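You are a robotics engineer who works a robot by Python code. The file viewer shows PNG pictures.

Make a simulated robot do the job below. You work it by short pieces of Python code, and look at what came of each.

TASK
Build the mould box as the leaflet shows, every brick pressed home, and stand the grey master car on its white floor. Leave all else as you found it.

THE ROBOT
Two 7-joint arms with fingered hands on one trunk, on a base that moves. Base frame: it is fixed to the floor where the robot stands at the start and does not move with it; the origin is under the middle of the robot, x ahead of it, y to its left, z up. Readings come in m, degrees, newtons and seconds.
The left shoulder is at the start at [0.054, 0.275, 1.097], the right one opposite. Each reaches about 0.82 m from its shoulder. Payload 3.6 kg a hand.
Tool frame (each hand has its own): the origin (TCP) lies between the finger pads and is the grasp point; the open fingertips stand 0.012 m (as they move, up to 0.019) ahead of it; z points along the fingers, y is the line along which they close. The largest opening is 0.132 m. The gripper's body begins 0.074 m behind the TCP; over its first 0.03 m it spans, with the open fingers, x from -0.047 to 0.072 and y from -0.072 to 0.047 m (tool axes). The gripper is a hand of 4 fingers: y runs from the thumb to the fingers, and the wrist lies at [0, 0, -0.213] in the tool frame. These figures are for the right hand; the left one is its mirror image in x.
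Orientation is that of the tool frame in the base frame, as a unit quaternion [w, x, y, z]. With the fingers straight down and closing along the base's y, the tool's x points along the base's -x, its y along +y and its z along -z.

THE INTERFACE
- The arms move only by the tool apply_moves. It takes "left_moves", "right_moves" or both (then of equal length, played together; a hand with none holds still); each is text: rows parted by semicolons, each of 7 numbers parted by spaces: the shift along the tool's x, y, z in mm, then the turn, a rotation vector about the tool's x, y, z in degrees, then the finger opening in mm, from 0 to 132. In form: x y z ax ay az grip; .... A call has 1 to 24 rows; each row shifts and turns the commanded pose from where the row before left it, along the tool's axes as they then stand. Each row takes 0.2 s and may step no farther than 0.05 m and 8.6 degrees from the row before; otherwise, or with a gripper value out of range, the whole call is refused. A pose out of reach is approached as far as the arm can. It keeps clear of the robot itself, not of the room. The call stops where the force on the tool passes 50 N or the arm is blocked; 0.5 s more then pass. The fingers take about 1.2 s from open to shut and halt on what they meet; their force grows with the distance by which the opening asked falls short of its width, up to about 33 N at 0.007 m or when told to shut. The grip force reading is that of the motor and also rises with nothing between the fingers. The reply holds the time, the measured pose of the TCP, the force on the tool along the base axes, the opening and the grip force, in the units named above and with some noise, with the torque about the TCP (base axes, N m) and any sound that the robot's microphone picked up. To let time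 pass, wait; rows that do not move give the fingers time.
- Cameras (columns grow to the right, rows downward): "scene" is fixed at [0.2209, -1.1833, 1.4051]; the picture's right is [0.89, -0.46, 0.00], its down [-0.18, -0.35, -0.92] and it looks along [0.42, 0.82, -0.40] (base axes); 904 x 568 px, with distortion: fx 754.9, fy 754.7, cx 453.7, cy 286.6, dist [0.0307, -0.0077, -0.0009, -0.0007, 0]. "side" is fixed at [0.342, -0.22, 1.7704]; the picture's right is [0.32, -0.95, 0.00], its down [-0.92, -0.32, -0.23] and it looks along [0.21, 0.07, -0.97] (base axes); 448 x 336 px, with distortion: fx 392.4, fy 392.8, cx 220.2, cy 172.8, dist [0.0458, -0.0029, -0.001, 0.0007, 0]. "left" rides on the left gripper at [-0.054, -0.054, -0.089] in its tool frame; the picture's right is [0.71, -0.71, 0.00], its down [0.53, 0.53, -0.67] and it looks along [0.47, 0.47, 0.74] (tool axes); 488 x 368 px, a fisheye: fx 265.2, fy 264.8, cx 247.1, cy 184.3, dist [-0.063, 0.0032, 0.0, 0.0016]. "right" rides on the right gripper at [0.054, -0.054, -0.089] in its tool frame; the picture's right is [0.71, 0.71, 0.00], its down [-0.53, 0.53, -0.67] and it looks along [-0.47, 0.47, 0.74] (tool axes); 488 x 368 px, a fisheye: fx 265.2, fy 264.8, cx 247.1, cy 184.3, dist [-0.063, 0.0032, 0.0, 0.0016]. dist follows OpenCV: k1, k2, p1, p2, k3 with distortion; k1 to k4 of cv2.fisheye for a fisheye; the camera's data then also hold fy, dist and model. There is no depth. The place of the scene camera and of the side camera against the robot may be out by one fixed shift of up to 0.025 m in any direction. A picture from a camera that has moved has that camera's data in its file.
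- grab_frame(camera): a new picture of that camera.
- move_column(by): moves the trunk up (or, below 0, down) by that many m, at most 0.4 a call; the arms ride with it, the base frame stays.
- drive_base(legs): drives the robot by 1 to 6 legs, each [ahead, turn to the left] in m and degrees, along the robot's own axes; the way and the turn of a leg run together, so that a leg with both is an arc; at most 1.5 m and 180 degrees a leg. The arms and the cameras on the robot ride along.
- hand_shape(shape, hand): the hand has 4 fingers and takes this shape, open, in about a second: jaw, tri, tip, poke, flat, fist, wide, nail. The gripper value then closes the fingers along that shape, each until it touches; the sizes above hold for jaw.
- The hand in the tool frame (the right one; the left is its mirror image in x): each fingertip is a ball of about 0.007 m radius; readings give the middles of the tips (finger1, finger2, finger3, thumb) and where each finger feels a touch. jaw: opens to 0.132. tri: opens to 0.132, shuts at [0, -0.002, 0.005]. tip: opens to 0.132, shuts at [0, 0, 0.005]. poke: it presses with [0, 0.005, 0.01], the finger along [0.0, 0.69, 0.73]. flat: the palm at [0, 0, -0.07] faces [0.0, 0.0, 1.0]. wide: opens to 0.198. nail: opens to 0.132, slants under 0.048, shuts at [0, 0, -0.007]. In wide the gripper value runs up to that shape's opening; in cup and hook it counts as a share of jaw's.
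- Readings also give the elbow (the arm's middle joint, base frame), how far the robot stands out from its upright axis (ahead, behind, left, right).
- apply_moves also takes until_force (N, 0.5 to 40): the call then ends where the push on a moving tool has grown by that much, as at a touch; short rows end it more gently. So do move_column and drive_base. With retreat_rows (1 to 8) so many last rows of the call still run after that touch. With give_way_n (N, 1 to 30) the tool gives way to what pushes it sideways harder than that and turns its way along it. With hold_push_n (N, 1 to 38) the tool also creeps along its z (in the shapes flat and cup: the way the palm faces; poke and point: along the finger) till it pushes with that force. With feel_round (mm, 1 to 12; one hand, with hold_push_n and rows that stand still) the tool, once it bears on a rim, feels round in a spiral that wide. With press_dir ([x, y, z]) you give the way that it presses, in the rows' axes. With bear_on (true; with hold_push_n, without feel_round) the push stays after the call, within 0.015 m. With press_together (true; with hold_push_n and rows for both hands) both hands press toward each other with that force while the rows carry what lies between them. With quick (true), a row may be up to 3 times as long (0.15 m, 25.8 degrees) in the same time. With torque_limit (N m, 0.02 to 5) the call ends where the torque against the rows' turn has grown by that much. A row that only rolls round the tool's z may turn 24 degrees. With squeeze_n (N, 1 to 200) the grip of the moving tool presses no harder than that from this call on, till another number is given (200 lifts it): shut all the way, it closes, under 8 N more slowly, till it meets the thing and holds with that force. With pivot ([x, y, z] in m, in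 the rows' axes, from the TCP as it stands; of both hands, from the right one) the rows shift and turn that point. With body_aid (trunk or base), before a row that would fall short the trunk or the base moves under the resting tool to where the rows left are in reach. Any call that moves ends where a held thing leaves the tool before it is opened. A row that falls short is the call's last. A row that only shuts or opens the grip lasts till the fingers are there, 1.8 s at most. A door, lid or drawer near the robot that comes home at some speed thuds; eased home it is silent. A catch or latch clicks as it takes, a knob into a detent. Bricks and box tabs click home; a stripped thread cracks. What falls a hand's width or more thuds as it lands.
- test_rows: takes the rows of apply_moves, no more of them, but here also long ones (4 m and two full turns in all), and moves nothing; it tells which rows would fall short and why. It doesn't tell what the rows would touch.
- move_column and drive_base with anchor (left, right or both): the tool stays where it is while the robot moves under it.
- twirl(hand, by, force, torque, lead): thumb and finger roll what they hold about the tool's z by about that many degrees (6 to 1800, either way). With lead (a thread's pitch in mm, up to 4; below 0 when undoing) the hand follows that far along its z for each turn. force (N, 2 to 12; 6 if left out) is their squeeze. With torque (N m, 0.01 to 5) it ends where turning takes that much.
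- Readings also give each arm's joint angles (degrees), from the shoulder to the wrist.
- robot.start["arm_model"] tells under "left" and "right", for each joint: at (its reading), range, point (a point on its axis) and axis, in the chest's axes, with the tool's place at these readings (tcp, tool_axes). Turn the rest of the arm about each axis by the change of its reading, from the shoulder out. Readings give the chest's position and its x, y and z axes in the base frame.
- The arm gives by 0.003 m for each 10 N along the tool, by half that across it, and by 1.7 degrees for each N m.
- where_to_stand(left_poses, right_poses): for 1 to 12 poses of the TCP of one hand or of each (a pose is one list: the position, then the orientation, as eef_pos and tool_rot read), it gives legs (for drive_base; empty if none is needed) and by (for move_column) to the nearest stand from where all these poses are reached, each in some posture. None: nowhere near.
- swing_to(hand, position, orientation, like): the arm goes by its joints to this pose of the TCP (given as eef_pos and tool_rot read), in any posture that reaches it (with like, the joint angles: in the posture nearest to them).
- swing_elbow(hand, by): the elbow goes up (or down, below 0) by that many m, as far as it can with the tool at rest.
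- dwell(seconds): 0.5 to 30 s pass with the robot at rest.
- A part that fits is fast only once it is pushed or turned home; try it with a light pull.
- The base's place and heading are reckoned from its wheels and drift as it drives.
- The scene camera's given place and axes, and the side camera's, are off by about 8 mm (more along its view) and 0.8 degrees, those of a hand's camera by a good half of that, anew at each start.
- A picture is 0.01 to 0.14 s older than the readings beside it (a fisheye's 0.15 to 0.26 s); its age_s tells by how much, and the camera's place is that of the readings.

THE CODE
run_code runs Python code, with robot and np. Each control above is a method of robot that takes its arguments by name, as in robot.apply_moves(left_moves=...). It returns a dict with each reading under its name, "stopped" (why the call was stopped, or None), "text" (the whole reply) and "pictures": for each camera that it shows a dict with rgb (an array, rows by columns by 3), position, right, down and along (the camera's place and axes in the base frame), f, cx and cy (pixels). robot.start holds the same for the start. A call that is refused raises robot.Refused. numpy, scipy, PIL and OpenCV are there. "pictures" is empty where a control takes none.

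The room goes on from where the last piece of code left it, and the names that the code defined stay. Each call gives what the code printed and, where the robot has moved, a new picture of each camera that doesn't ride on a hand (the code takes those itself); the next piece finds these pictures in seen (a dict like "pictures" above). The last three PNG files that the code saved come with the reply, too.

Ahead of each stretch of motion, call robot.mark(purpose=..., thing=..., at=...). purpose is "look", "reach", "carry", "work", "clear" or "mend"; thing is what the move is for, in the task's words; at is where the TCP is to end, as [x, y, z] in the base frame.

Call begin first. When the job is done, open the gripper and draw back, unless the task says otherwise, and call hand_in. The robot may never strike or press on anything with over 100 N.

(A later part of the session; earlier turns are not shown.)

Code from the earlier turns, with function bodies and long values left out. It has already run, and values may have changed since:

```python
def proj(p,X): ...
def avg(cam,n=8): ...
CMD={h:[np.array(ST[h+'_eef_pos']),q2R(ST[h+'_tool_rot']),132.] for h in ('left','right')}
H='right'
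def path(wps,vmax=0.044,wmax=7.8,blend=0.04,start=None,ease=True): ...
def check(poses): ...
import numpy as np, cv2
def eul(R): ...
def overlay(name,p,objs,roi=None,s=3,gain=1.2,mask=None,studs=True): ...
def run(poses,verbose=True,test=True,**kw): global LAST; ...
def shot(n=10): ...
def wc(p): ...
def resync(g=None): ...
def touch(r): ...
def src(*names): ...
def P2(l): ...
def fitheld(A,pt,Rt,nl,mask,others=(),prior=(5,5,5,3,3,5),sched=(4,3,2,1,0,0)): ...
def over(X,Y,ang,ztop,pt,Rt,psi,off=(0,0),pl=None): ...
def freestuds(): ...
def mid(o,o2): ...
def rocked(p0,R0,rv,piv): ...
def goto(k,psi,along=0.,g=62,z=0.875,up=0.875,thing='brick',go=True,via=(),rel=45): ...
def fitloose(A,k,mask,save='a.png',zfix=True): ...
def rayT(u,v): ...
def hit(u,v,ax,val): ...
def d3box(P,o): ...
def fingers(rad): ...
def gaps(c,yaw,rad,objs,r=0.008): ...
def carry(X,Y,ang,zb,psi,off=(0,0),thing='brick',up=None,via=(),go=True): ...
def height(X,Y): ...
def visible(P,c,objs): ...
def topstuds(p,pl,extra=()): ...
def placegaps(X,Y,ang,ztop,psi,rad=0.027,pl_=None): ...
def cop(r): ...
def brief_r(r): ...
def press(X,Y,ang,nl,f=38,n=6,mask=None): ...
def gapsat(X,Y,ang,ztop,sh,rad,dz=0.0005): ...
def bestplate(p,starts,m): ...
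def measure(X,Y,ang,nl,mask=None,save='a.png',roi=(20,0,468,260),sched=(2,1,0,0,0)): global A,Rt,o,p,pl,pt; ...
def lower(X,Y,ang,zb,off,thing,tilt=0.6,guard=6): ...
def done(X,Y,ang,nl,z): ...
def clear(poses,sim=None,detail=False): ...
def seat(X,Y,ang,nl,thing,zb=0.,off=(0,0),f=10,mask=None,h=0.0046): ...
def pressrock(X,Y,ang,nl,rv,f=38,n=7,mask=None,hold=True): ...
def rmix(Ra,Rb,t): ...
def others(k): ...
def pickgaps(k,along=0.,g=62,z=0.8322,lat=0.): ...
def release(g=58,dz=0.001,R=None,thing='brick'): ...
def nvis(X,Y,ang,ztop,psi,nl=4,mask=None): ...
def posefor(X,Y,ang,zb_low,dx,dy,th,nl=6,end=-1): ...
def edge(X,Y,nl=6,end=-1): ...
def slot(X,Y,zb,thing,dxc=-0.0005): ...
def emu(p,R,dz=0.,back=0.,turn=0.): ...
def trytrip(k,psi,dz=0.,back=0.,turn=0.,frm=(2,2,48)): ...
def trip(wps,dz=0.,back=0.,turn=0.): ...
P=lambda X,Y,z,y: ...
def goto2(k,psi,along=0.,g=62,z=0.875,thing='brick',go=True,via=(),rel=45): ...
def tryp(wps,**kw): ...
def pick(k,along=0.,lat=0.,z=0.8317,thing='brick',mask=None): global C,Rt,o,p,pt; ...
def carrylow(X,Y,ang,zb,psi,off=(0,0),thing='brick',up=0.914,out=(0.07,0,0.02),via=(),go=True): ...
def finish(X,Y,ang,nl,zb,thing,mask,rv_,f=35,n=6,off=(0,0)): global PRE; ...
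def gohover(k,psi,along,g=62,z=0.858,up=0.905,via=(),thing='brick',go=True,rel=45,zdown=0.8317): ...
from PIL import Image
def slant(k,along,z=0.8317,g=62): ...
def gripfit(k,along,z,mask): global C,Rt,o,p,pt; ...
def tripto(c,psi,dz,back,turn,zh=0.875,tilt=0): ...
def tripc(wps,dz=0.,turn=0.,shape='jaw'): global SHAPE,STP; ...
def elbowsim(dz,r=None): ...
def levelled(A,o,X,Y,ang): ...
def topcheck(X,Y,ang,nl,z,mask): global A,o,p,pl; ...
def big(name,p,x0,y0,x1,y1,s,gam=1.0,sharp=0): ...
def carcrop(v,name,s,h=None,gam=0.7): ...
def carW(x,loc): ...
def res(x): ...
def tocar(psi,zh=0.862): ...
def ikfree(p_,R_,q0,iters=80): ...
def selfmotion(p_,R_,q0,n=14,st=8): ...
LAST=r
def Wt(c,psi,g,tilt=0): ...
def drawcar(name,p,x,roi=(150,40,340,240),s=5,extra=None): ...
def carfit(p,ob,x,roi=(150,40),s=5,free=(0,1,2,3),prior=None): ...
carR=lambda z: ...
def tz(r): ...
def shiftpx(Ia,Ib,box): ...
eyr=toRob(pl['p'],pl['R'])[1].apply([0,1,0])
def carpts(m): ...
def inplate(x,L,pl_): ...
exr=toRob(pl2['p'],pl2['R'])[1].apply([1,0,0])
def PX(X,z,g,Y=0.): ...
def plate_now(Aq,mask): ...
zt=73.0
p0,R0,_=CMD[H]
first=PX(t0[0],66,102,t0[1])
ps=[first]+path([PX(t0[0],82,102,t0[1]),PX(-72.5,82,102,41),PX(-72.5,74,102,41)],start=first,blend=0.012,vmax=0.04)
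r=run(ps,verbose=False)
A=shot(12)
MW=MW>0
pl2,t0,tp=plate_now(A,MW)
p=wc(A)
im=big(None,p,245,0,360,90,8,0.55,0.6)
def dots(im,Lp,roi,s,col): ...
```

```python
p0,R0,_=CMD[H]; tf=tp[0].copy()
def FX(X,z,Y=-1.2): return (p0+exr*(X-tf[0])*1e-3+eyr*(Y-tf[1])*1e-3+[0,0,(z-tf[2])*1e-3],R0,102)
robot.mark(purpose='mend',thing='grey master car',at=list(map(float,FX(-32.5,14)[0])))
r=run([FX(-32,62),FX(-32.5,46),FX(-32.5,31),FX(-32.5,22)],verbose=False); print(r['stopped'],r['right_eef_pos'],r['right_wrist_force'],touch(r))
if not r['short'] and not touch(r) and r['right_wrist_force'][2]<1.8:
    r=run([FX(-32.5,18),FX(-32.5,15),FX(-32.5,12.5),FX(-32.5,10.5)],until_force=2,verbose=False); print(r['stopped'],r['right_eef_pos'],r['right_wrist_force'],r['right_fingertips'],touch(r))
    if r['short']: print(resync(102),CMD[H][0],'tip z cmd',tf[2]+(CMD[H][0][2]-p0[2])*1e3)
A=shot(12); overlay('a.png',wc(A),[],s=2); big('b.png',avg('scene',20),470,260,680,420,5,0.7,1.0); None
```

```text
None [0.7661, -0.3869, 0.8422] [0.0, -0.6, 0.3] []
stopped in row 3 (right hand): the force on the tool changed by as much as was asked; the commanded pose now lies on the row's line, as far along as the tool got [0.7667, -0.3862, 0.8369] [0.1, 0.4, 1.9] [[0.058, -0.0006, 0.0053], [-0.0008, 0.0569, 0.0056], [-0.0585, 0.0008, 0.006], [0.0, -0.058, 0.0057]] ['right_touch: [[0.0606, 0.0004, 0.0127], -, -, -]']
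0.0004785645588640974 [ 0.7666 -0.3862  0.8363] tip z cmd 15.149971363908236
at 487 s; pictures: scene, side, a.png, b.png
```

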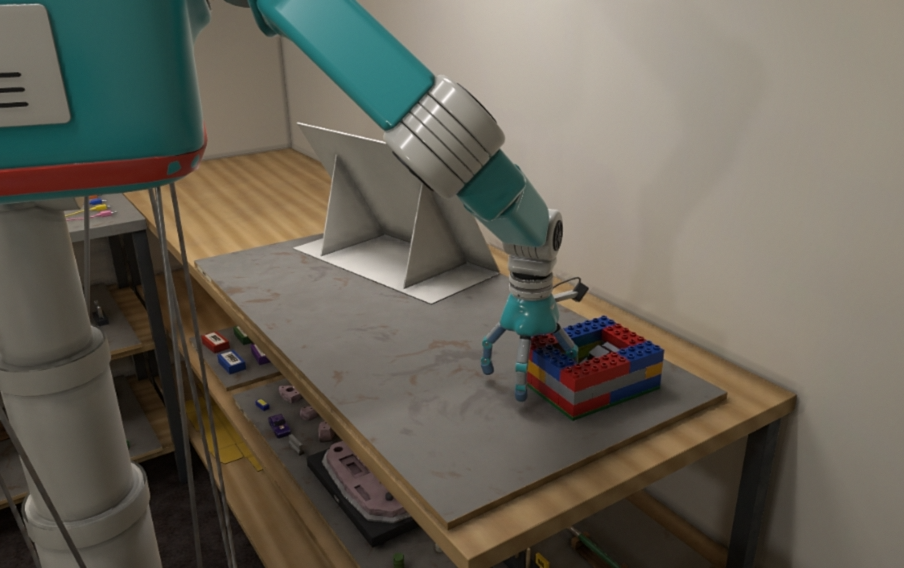

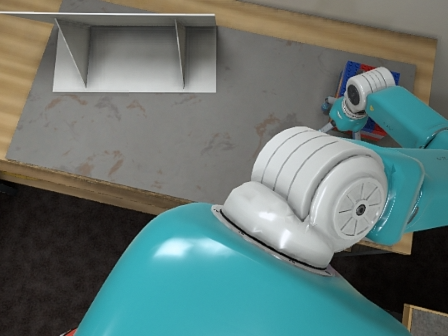

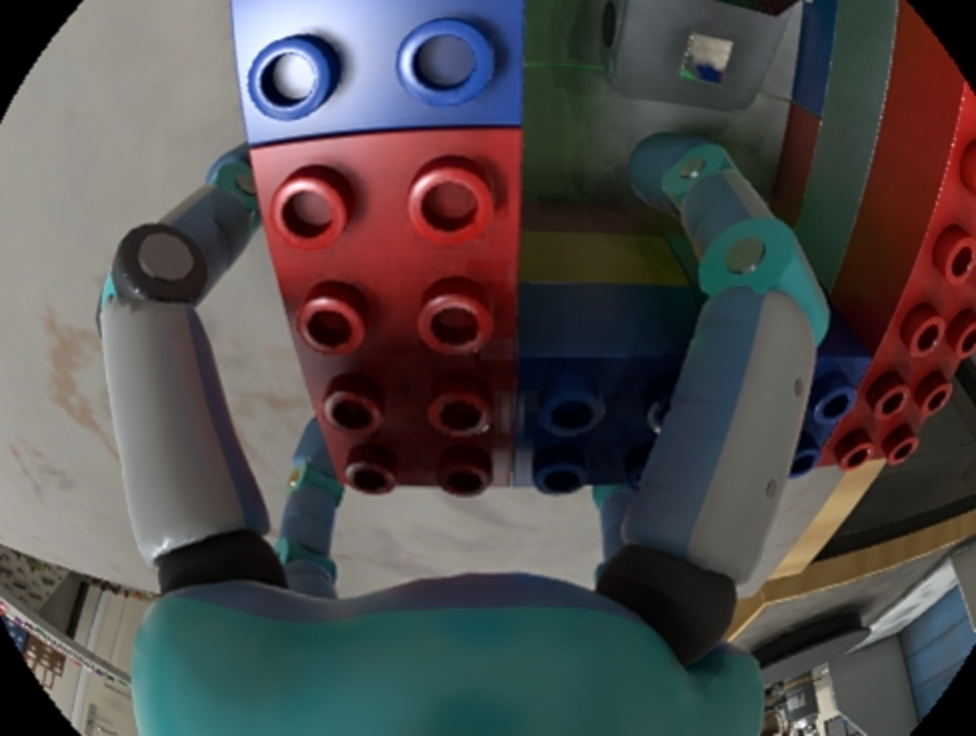

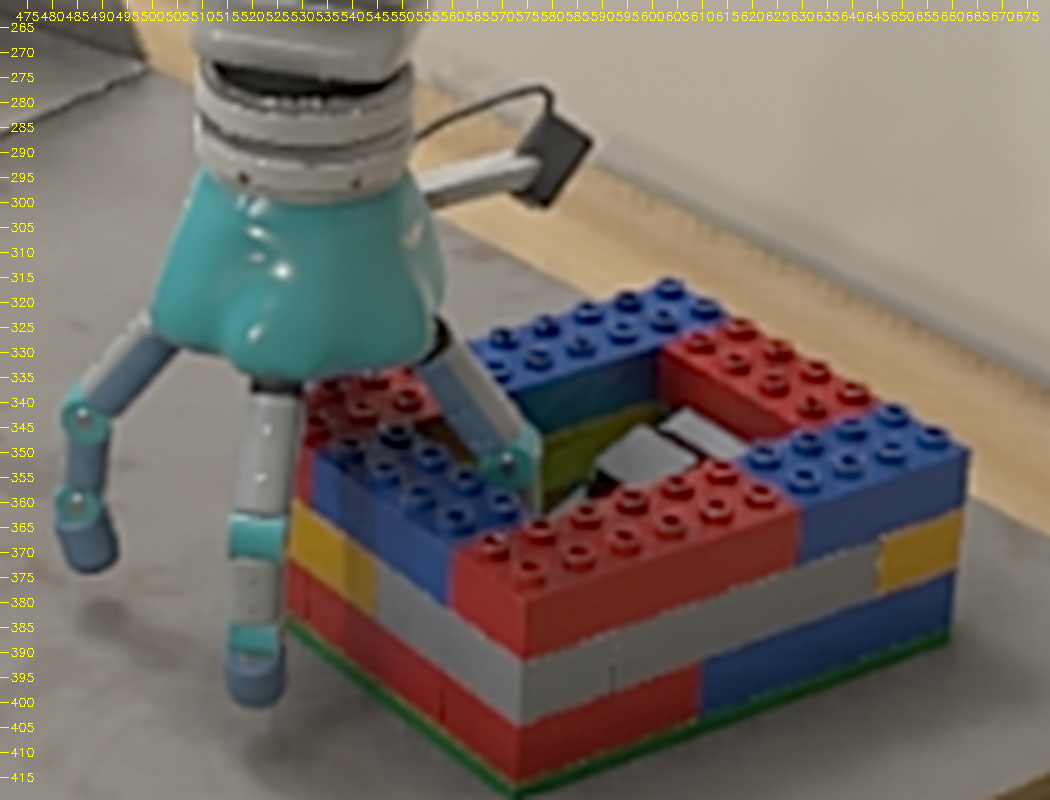

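```python
import inspect
pr=robot.grab_frame(camera='right')
print(pr.keys())
from PIL import Image
im=pr['pictures']['right']['rgb']
Image.fromarray(im).resize((976,736),Image.LANCZOS).save('now_right.png')
ps=robot.grab_frame(camera='scene')['pictures']['scene']['rgb']
Image.fromarray(ps[250:440,500:730]).resize((920,760),Image.LANCZOS).save('now_scene.png')
print(pr['text'][:1500])
```

```text
dict_keys(['stopped', 'text', 'taken', 'pictures'])
taken
at 487 s; pictures: now_right.png, now_scene.png
```

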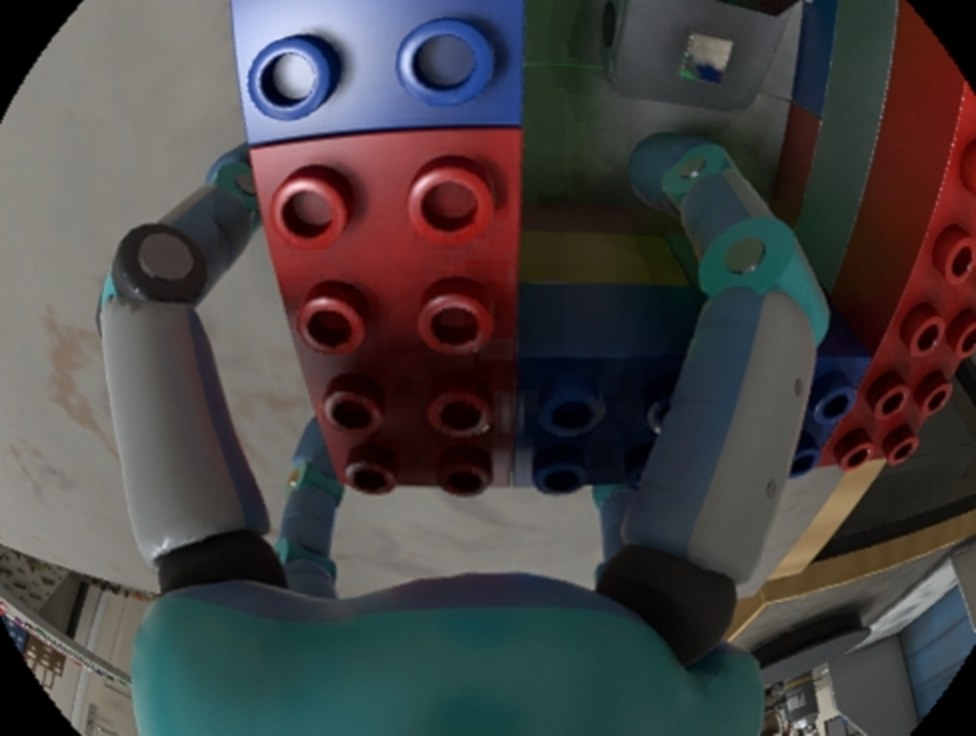

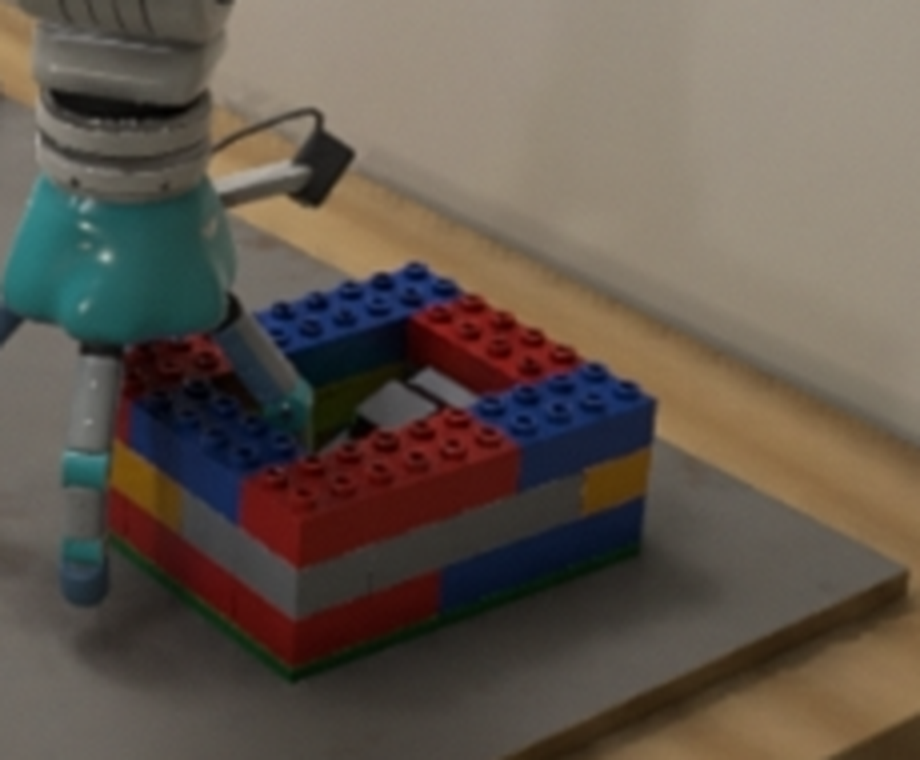

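```python
robot.mark(purpose='mend',thing='grey master car',at=[float(v) for v in FX(-25.7,16)[0]])
print(CMD[H][0],FX(-32.5,15.2)[0],tf)
poses=[FX(-31,16.2),FX(-29,16.2),FX(-27.5,16.2),FX(-26.5,16.2),FX(-25.7,16.2),FX(-25.7,16.2),FX(-25.7,16.2)]
r=run(poses)
print(touch(r))
A=shot(6)
Image.fromarray(np.clip(A['rgb'],0,255).astype(np.uint8)).resize((976,736),Image.LANCZOS).save('now_right.png')
big('crop.png',A,280,0,420,130,6,0.6,0.5);
```

```text
[ 0.7666 -0.3862  0.8363] [ 0.7663 -0.3855  0.8364] [-27.8492  -0.3568  71.4855]
{'stopped': None, 'time': 488.7, 'right_eef_pos': [0.7727, -0.3846, 0.8371], 'right_tool_rot': [0.002, 0.934, -0.358, 0.001], 'right_wrist_force': [-0.3, 0.6, 0.0], 'right_wrist_torque': [0.0, 0.02, 0.03], 'right_opening': 0.1033, 'right_grip_force': 0.0, 'right_joint angles': [-49.2, 34.0, 21.3, 84.7, -123.9, 56.6, -8.5], 'right_elbow': [0.5778, -0.515, 1.2253], 'robot x, y, heading': [0.1717, -0.2509, 81.8]}
["right joints allow a turn about the tool's z of: [220.0, -180.0]", 'stops so far: 1']
[]
at 489 s; pictures: scene, side, now_right.png, crop.png
```

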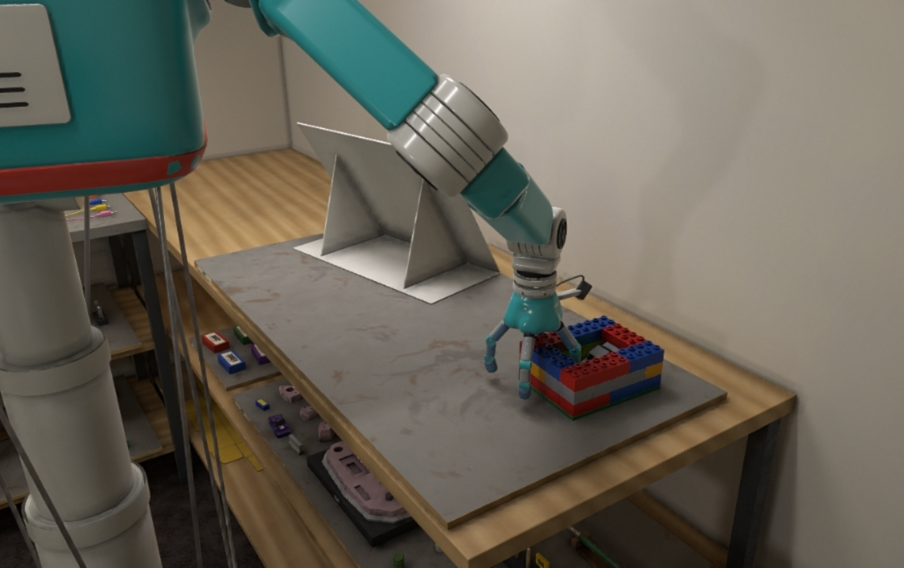

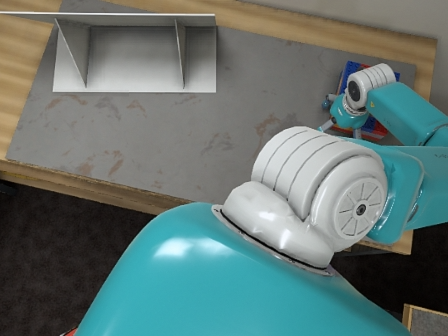

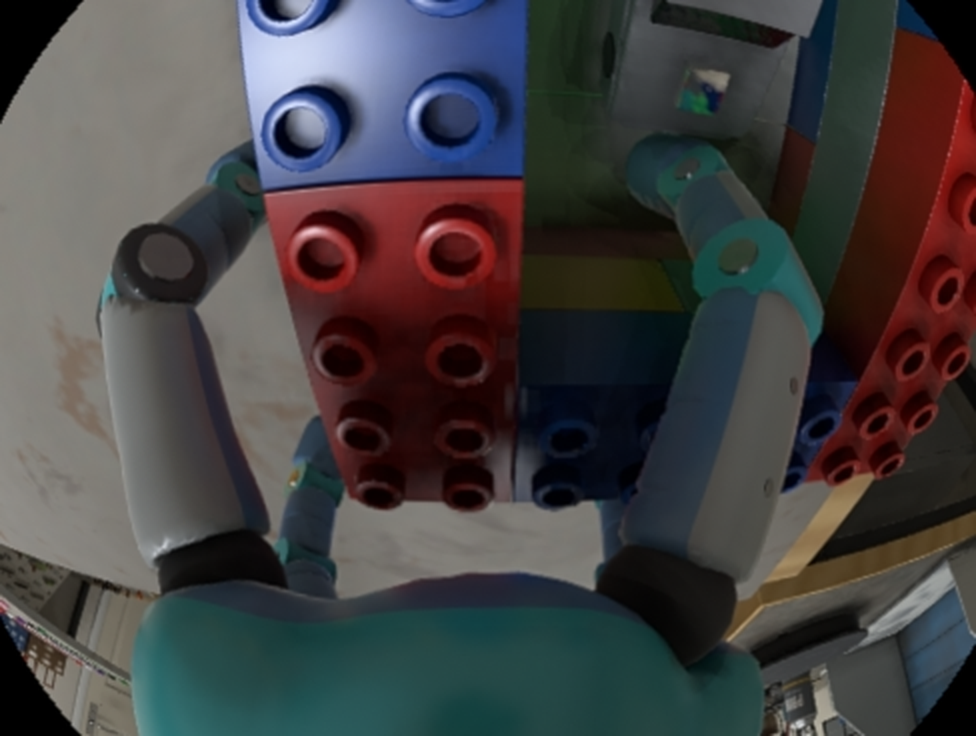

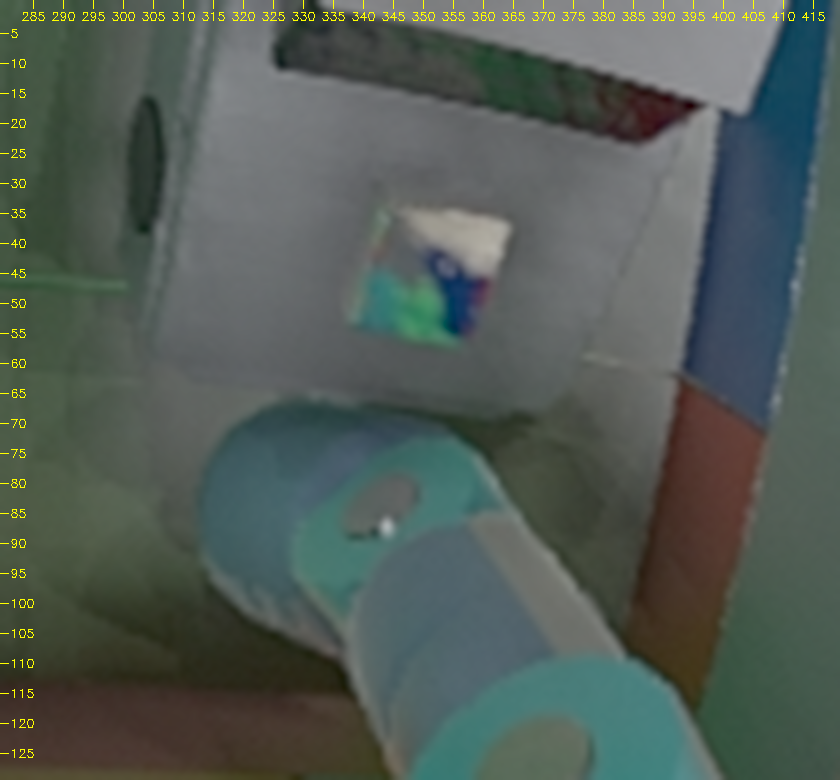

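```python
print(LAST['text'])
Xc=-25.7
for k in range(3):
    Xc+=0.8
    r=run([FX(Xc,16.2)]*3,verbose=False)
    print(round(Xc,1),r['right_wrist_force'],r['right_eef_pos'],touch(r),r.get('right_touch'))
    f=np.array(r['right_wrist_force'])
    if touch(r) or abs(f@exr)>0.9: break
A=shot(6)
big('crop.png',A,280,0,420,130,6,0.6,0.5);
```

```text
time: 488.7
left_eef_pos: [0.2688, 0.1571, 1.3307]
left_tool_rot: [-0.001, -0.654, 0.756, -0.001]
left_wrist_force: [0.1, 0.1, -0.8]
left_mean force: [-0.23, 0.02, 0.21]
left_wrist_torque: [0.01, -0.02, -0.02]
left_opening: 0.1318
left_grip_force: 0.1
left_shape: jaw
left_fingertips: [[-0.0726, -0.0001, 0.0047], [0.0002, 0.0725, 0.0049], [0.073, -0.0001, 0.0048], [0.0006, -0.0722, 0.0054]]
left_joint angles: [105.1, 20.4, -69.0, 76.8, -75.8, 97.3, -10.3]
left_elbow: [-0.0166, 0.1174, 1.5013]
right_eef_pos: [0.7727, -0.3846, 0.8371]
right_tool_rot: [0.002, 0.934, -0.358, 0.001]
right_wrist_force: [-0.3, 0.6, 0.0]
right_mean force: [-0.24, -0.56, -0.25]
right_wrist_torque: [0.0, 0.02, 0.03]
right_opening: 0.1033
right_grip_force: 0.0
right_shape: jaw
right_fingertips: [[0.0568, 0.0, 0.007], [-0.0008, 0.0569, 0.0056], [-0.0585, 0.0008, 0.006], [0.0, -0.058, 0.0057]]
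right_joint angles: [-49.2, 34.0, 21.3, 84.7, -123.9, 56.6, -8.5]
right_elbow: [0.5778, -0.515, 1.2253]
right joints allow a turn about the tool's z of: [220.0, -180.0]
trunk travel left (down, up): [-0.668, 0.008]
robot x, y, heading: [0.1717, -0.2509, 81.8]
stands out: [0.499, 0.268, 0.343, 0.718]
chest position: [0.1717, -0.25, 1.3903]
chest axes: [[0.1427, 0.9898, 0.0001], [-0.9898, 0.1427, 0.0], [0.0, -0.0001, 1.0]]
stops so far: 1
-24.9 [0.1, -0.3, -0.7] [0.7724, -0.3845, 0.8374] [] None
-24.1 [0.0, -0.3, 0.2] [0.7748, -0.3856, 0.8384] [] None
-23.3 [-0.4, 0.2, 0.0] [0.7764, -0.3854, 0.8383] [] None
at 491 s; pictures: scene, side, crop.png
```

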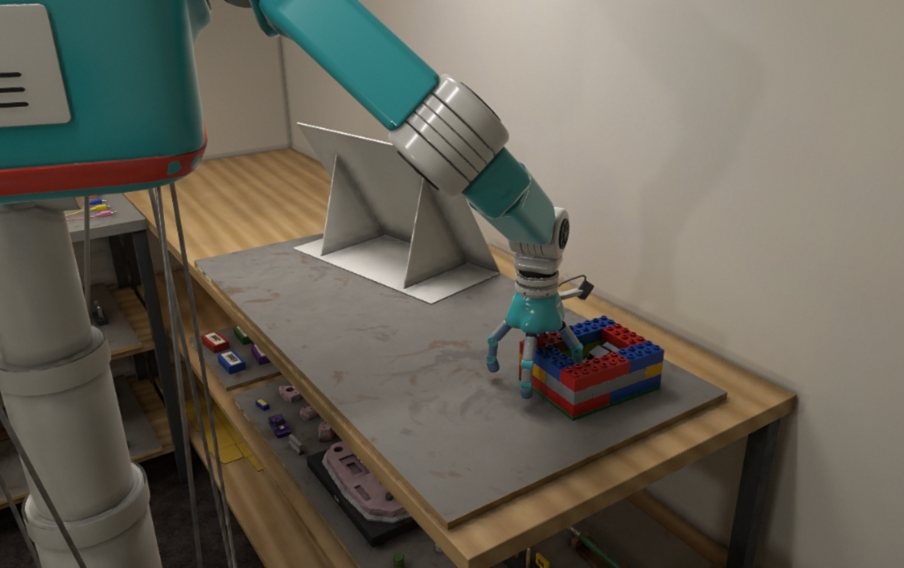

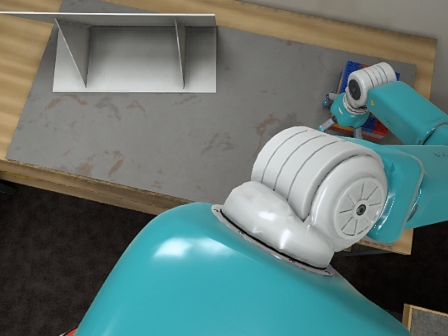

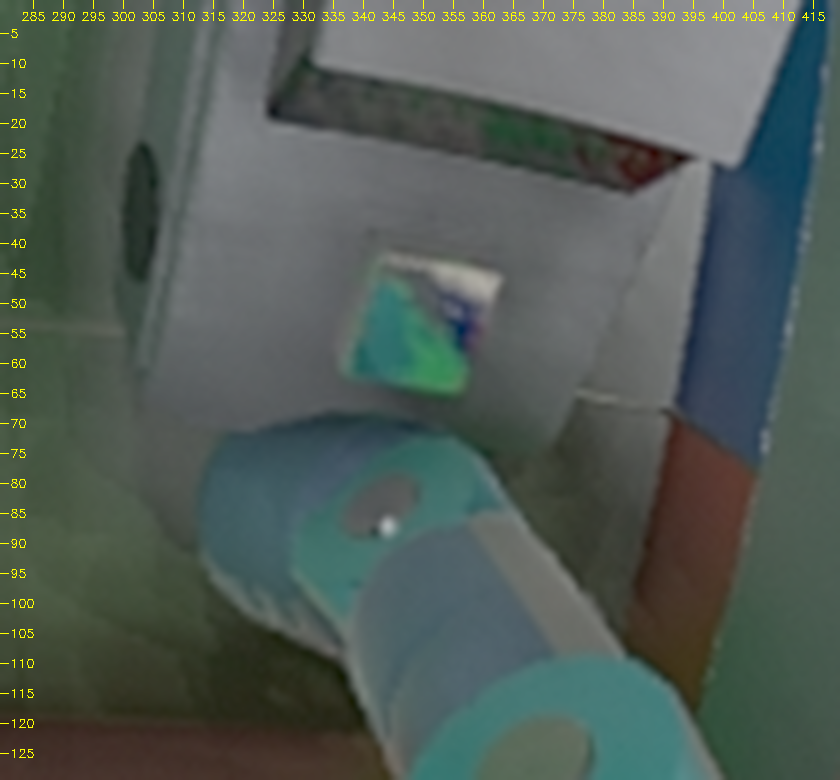

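```python
def mf(r):
    l=[l for l in r['text'].split('\n') if l.startswith('right_mean force')]
    return np.array(eval(l[0].split(':',1)[1])) if l else None
for k in range(4):
    Xc+=0.9
    r=run([FX(Xc,16.2)]*3,verbose=False)
    print(round(Xc,1),mf(r),r['right_eef_pos'],touch(r),r['right_fingertips'][0])
    if touch(r) or abs(mf(r)@exr)>0.9: break
A2=shot(6)
big('crop.png',A2,280,0,420,130,6,0.6,0.5);
```

```text
-22.4 [0.06 0.2  0.22] [0.7754, -0.3854, 0.8377] [] [0.0568, 0.0, 0.007]
-21.5 [-0.83 -0.03 -0.05] [0.7772, -0.3848, 0.8368] ['right_touch: [[0.0626, -0.0052, 0.0037], -, -, -]'] [0.0568, 0.0, 0.007]
at 492 s; pictures: scene, side, crop.png
```

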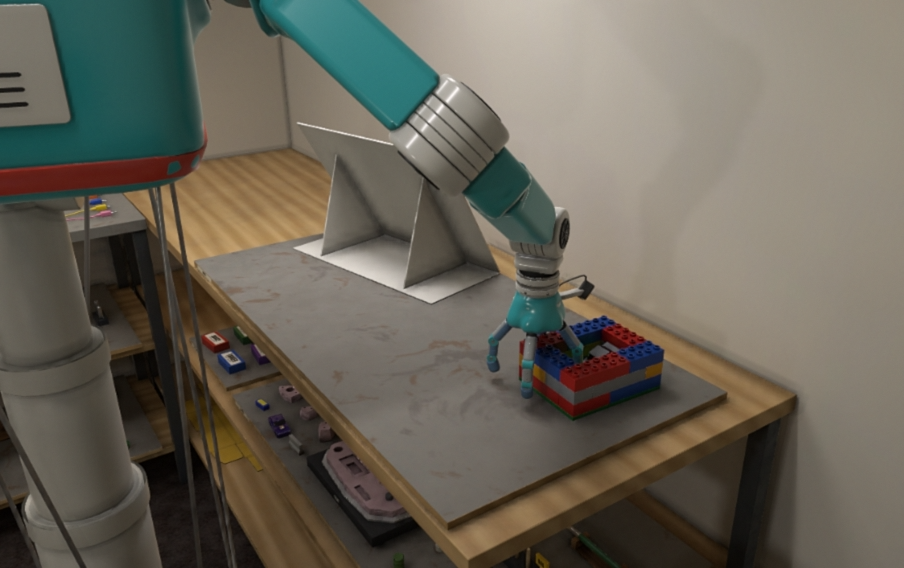

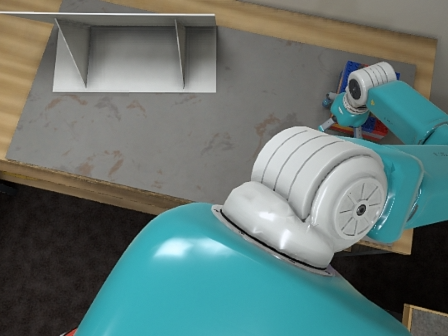

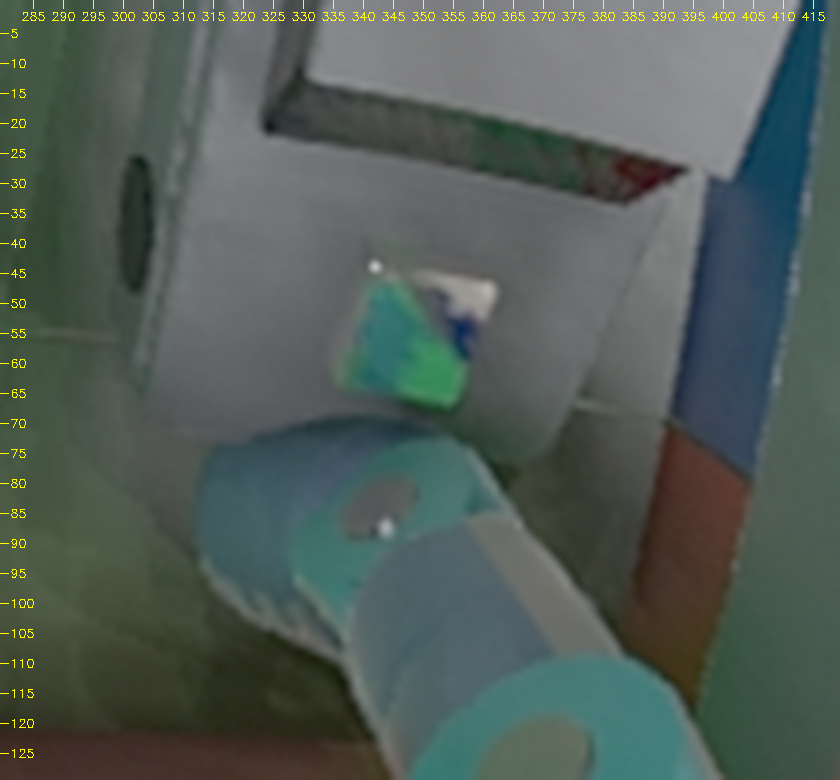

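```python
robot.mark(purpose='mend',thing='grey master car',at=[float(v) for v in FX(-22.3,26)[0]])
poses=[FX(-21.1,16.6),FX(-21.2,18),FX(-21.5,20),FX(-21.8,22),FX(-22.1,24),FX(-22.3,26),FX(-22.3,26),FX(-22.3,26)]
r=run(poses,verbose=False)
print(mf(r),r['right_eef_pos'],touch(r),r['right_fingertips'][0],[l for l in r['text'].split('\n') if 'sound' in l or 'heard' in l])
A3=shot(6)
Image.fromarray(np.clip(A3['rgb'],0,255).astype(np.uint8)).resize((976,736),Image.LANCZOS).save('now_right.png')
big('crop.png',A3,280,0,420,130,6,0.6,0.5)
big('crop2.png',avg('scene',4),550,300,670,400,7,0.7,0.5);
```

```text
[-0.66  0.12 -0.57] [0.7753, -0.3841, 0.8477] ['right_touch: [[0.0649, -0.0043, 0.0064], -, -, -]'] [0.0581, -0.0004, 0.0049] []
at 494 s; pictures: scene, side, now_right.png, crop.png, crop2.png
```

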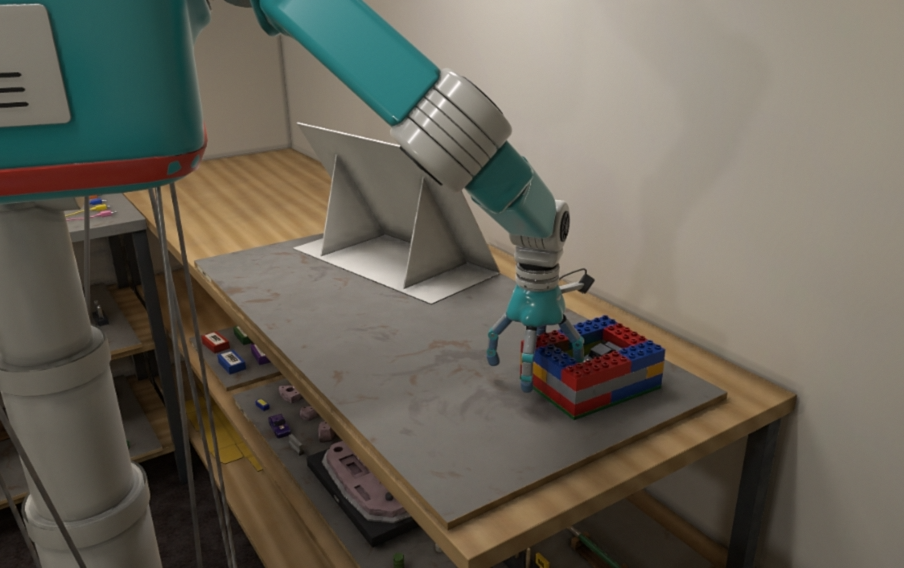

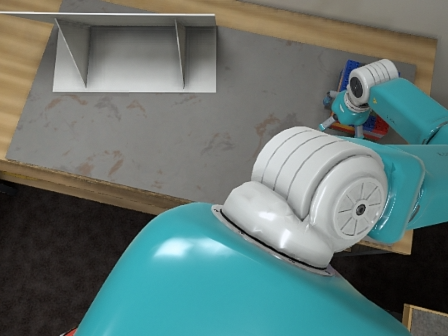

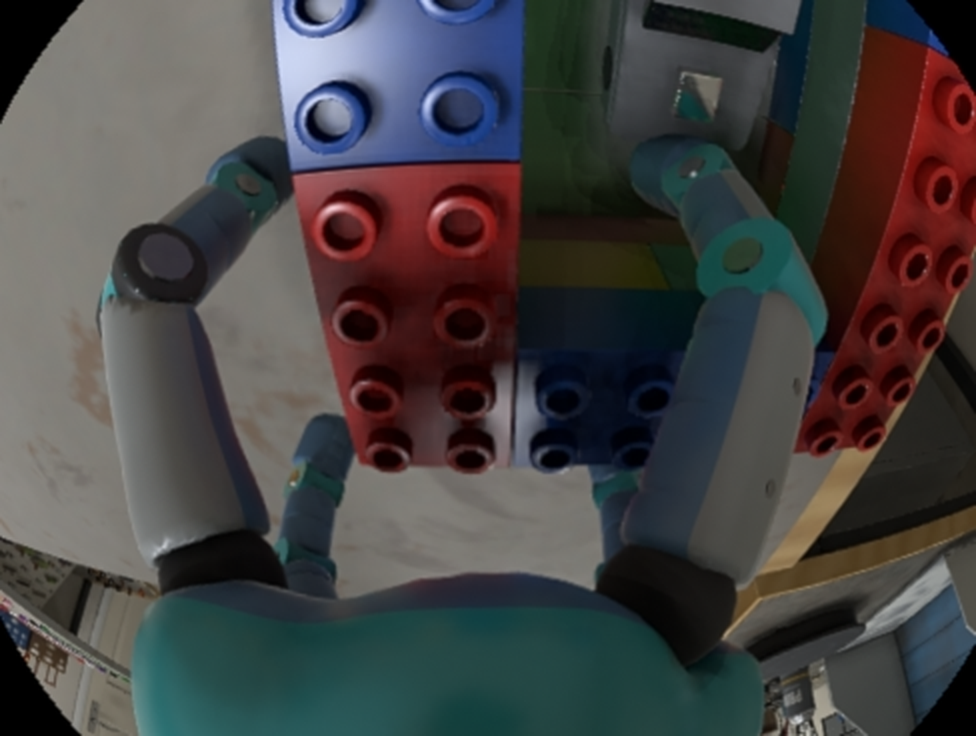

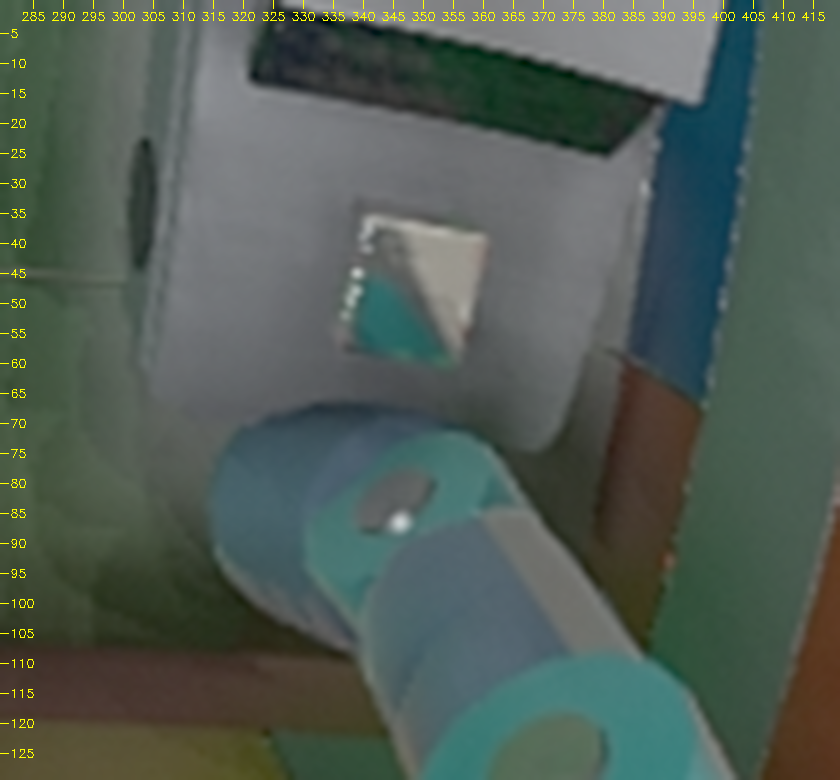

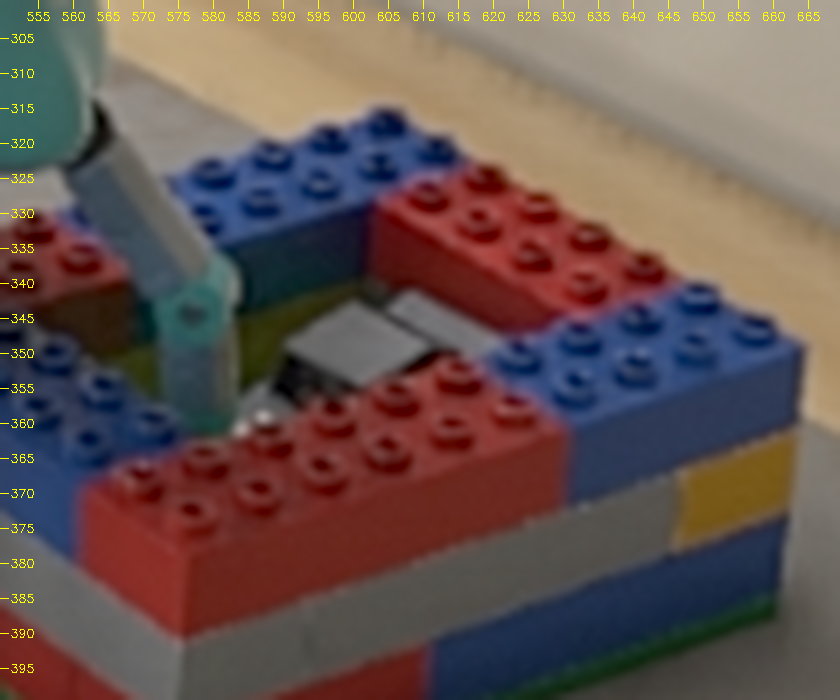

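```python
robot.mark(purpose='mend',thing='grey master car',at=[float(v) for v in FX(-32,28)[0]])
poses=[FX(-23.3,26.3),FX(-25,26.6),FX(-28,27),FX(-32,28),FX(-32,28),FX(-32,28)]
r=run(poses,verbose=False)
print(mf(r),r['right_eef_pos'],touch(r),r['right_fingertips'][0],[l for l in r['text'].split('\n') if not l.startswith(('left','right'))])
A4=shot(6)
Image.fromarray(np.clip(A4['rgb'],0,255).astype(np.uint8)).resize((976,736),Image.LANCZOS).save('now_right.png')
big('crop.png',A4,280,0,420,130,6,0.6,0.5)
big('crop2.png',avg('scene',4),550,300,670,400,7,0.7,0.5);
```

```text
[ 0.27  0.09 -0.47] [0.7667, -0.3847, 0.8489] [] [0.0581, -0.0004, 0.0049] ['time: 495.2', 'trunk travel left (down, up): [-0.668, 0.008]', 'robot x, y, heading: [0.1717, -0.2509, 81.8]', 'stands out: [0.499, 0.276, 0.343, 0.713]', 'chest position: [0.1717, -0.25, 1.3903]', 'chest axes: [[0.1427, 0.9898, 0.0001], [-0.9898, 0.1427, 0.0001], [0.0001, -0.0001, 1.0]]', 'stops so far: 1']
at 495 s; pictures: scene, side, now_right.png, crop.png, crop2.png
```

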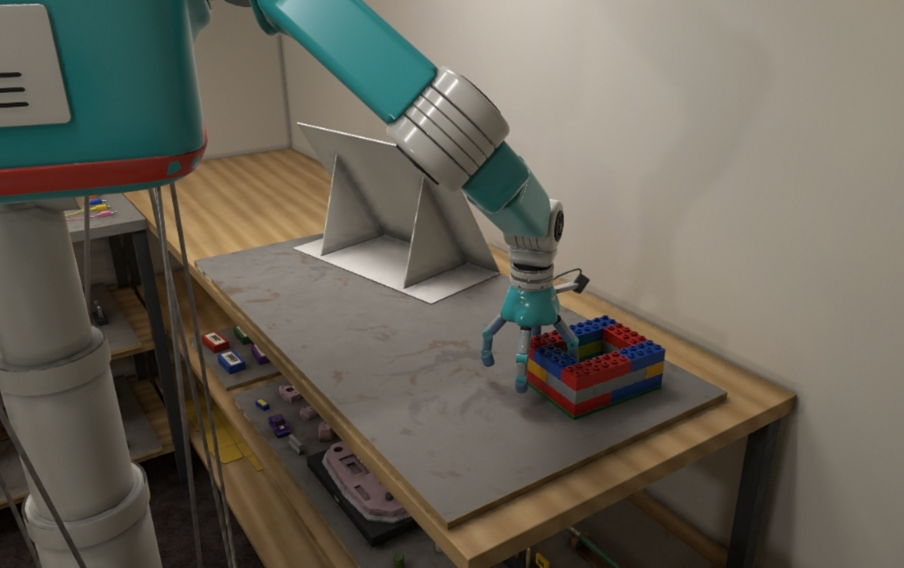

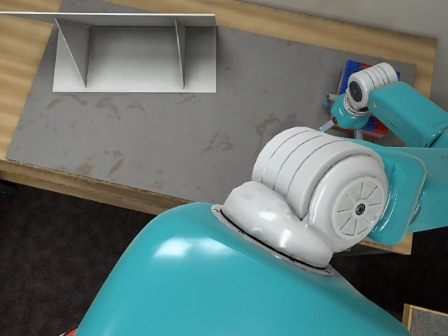

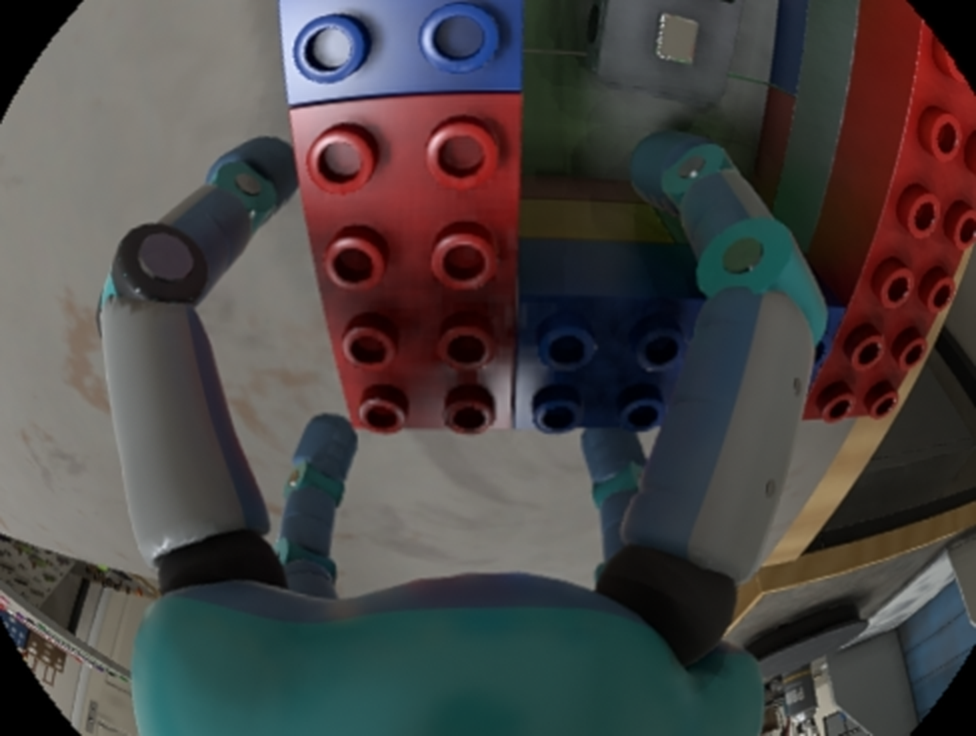

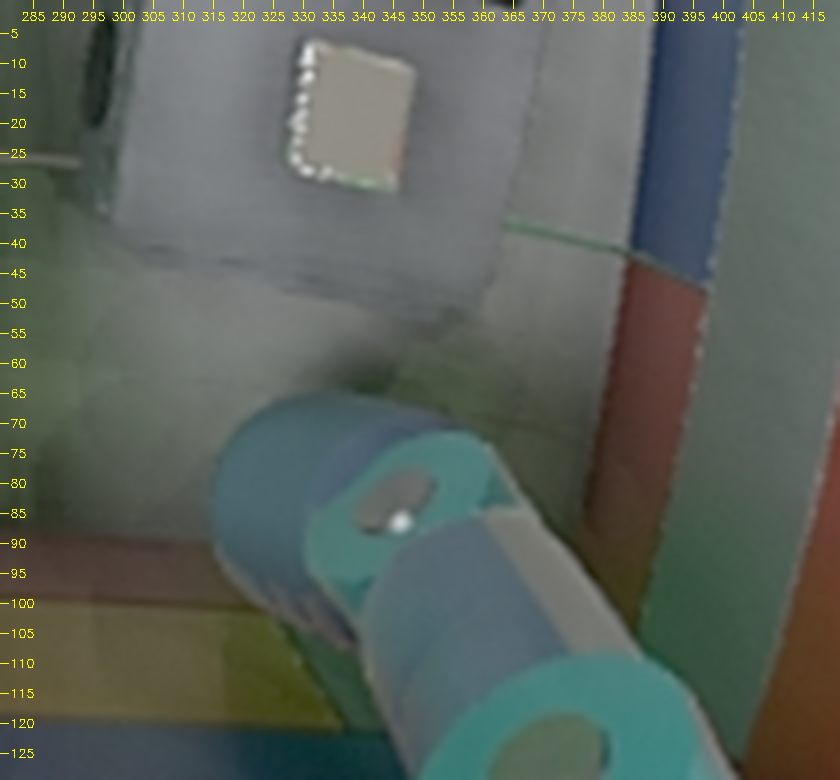

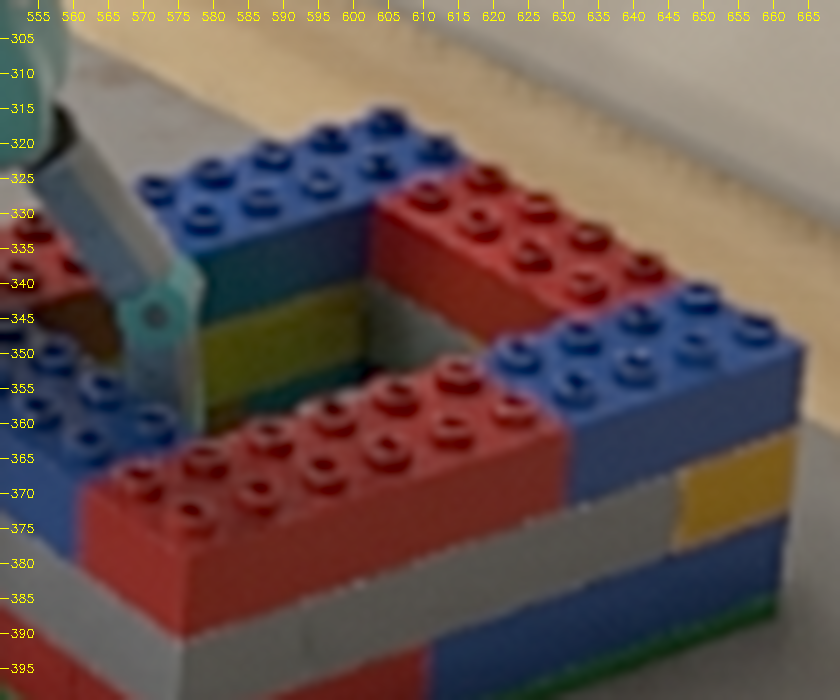

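```python
import os,glob,time
print(os.getcwd())
fs=sorted(glob.glob('*.png'),key=os.path.getmtime)
print([(f,Image.open(f).size) for f in fs])
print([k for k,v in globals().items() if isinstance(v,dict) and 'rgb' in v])
```

```text
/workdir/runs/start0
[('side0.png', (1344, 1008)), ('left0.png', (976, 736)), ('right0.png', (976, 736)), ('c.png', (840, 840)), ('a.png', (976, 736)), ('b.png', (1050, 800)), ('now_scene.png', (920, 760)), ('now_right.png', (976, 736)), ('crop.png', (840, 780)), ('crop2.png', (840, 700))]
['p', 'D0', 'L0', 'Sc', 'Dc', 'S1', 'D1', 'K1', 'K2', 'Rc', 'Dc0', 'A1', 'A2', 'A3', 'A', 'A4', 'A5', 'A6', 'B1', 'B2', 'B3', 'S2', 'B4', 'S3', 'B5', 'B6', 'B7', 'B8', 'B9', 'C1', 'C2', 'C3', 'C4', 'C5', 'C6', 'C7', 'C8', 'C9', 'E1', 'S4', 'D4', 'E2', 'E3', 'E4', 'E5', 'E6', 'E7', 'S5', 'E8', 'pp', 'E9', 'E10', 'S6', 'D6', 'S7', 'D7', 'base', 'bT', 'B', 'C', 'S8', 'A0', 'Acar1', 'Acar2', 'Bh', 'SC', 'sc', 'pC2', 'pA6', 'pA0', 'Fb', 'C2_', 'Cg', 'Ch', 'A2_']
at 495 s; pictures: none, as the robot has not moved
```

```python
for k in ['L0','K1','K2','Rc','D0','Sc','Dc']:
    v=globals()[k]; print(k,v['rgb'].shape,np.round(v['position'],3),np.round(v['along'],2))
ims=[cv2.resize(np.clip(globals()[k]['rgb'],0,255).astype(np.uint8),(732,552),interpolation=cv2.INTER_LANCZOS4) for k in ['L0','K1','K2','Rc']]
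Image.fromarray(np.vstack([np.hstack(ims[:2]),np.hstack(ims[2:])])).save('old.png')
```

```text
L0 (368, 488, 3) [ 0.47  -0.093  1.102] [-0.47  0.47 -0.74]
K1 (368, 488, 3) [0.894 0.27  1.193] [-0.63 -0.21 -0.74]
K2 (368, 488, 3) [0.956 0.113 1.167] [-0.63 -0.21 -0.74]
Rc (368, 488, 3) [ 0.369 -0.468  1.038] [ 0.46  0.49 -0.74]
D0 (336, 448, 3) [ 0.342 -0.22   1.77 ] [ 0.21  0.07 -0.97]
Sc (568, 904, 3) [ 0.225 -1.185  1.389] [ 0.42  0.81 -0.4 ]
Dc (336, 448, 3) [ 0.346 -0.226  1.755] [ 0.22  0.08 -0.97]
at 495 s; pictures: old.png
```

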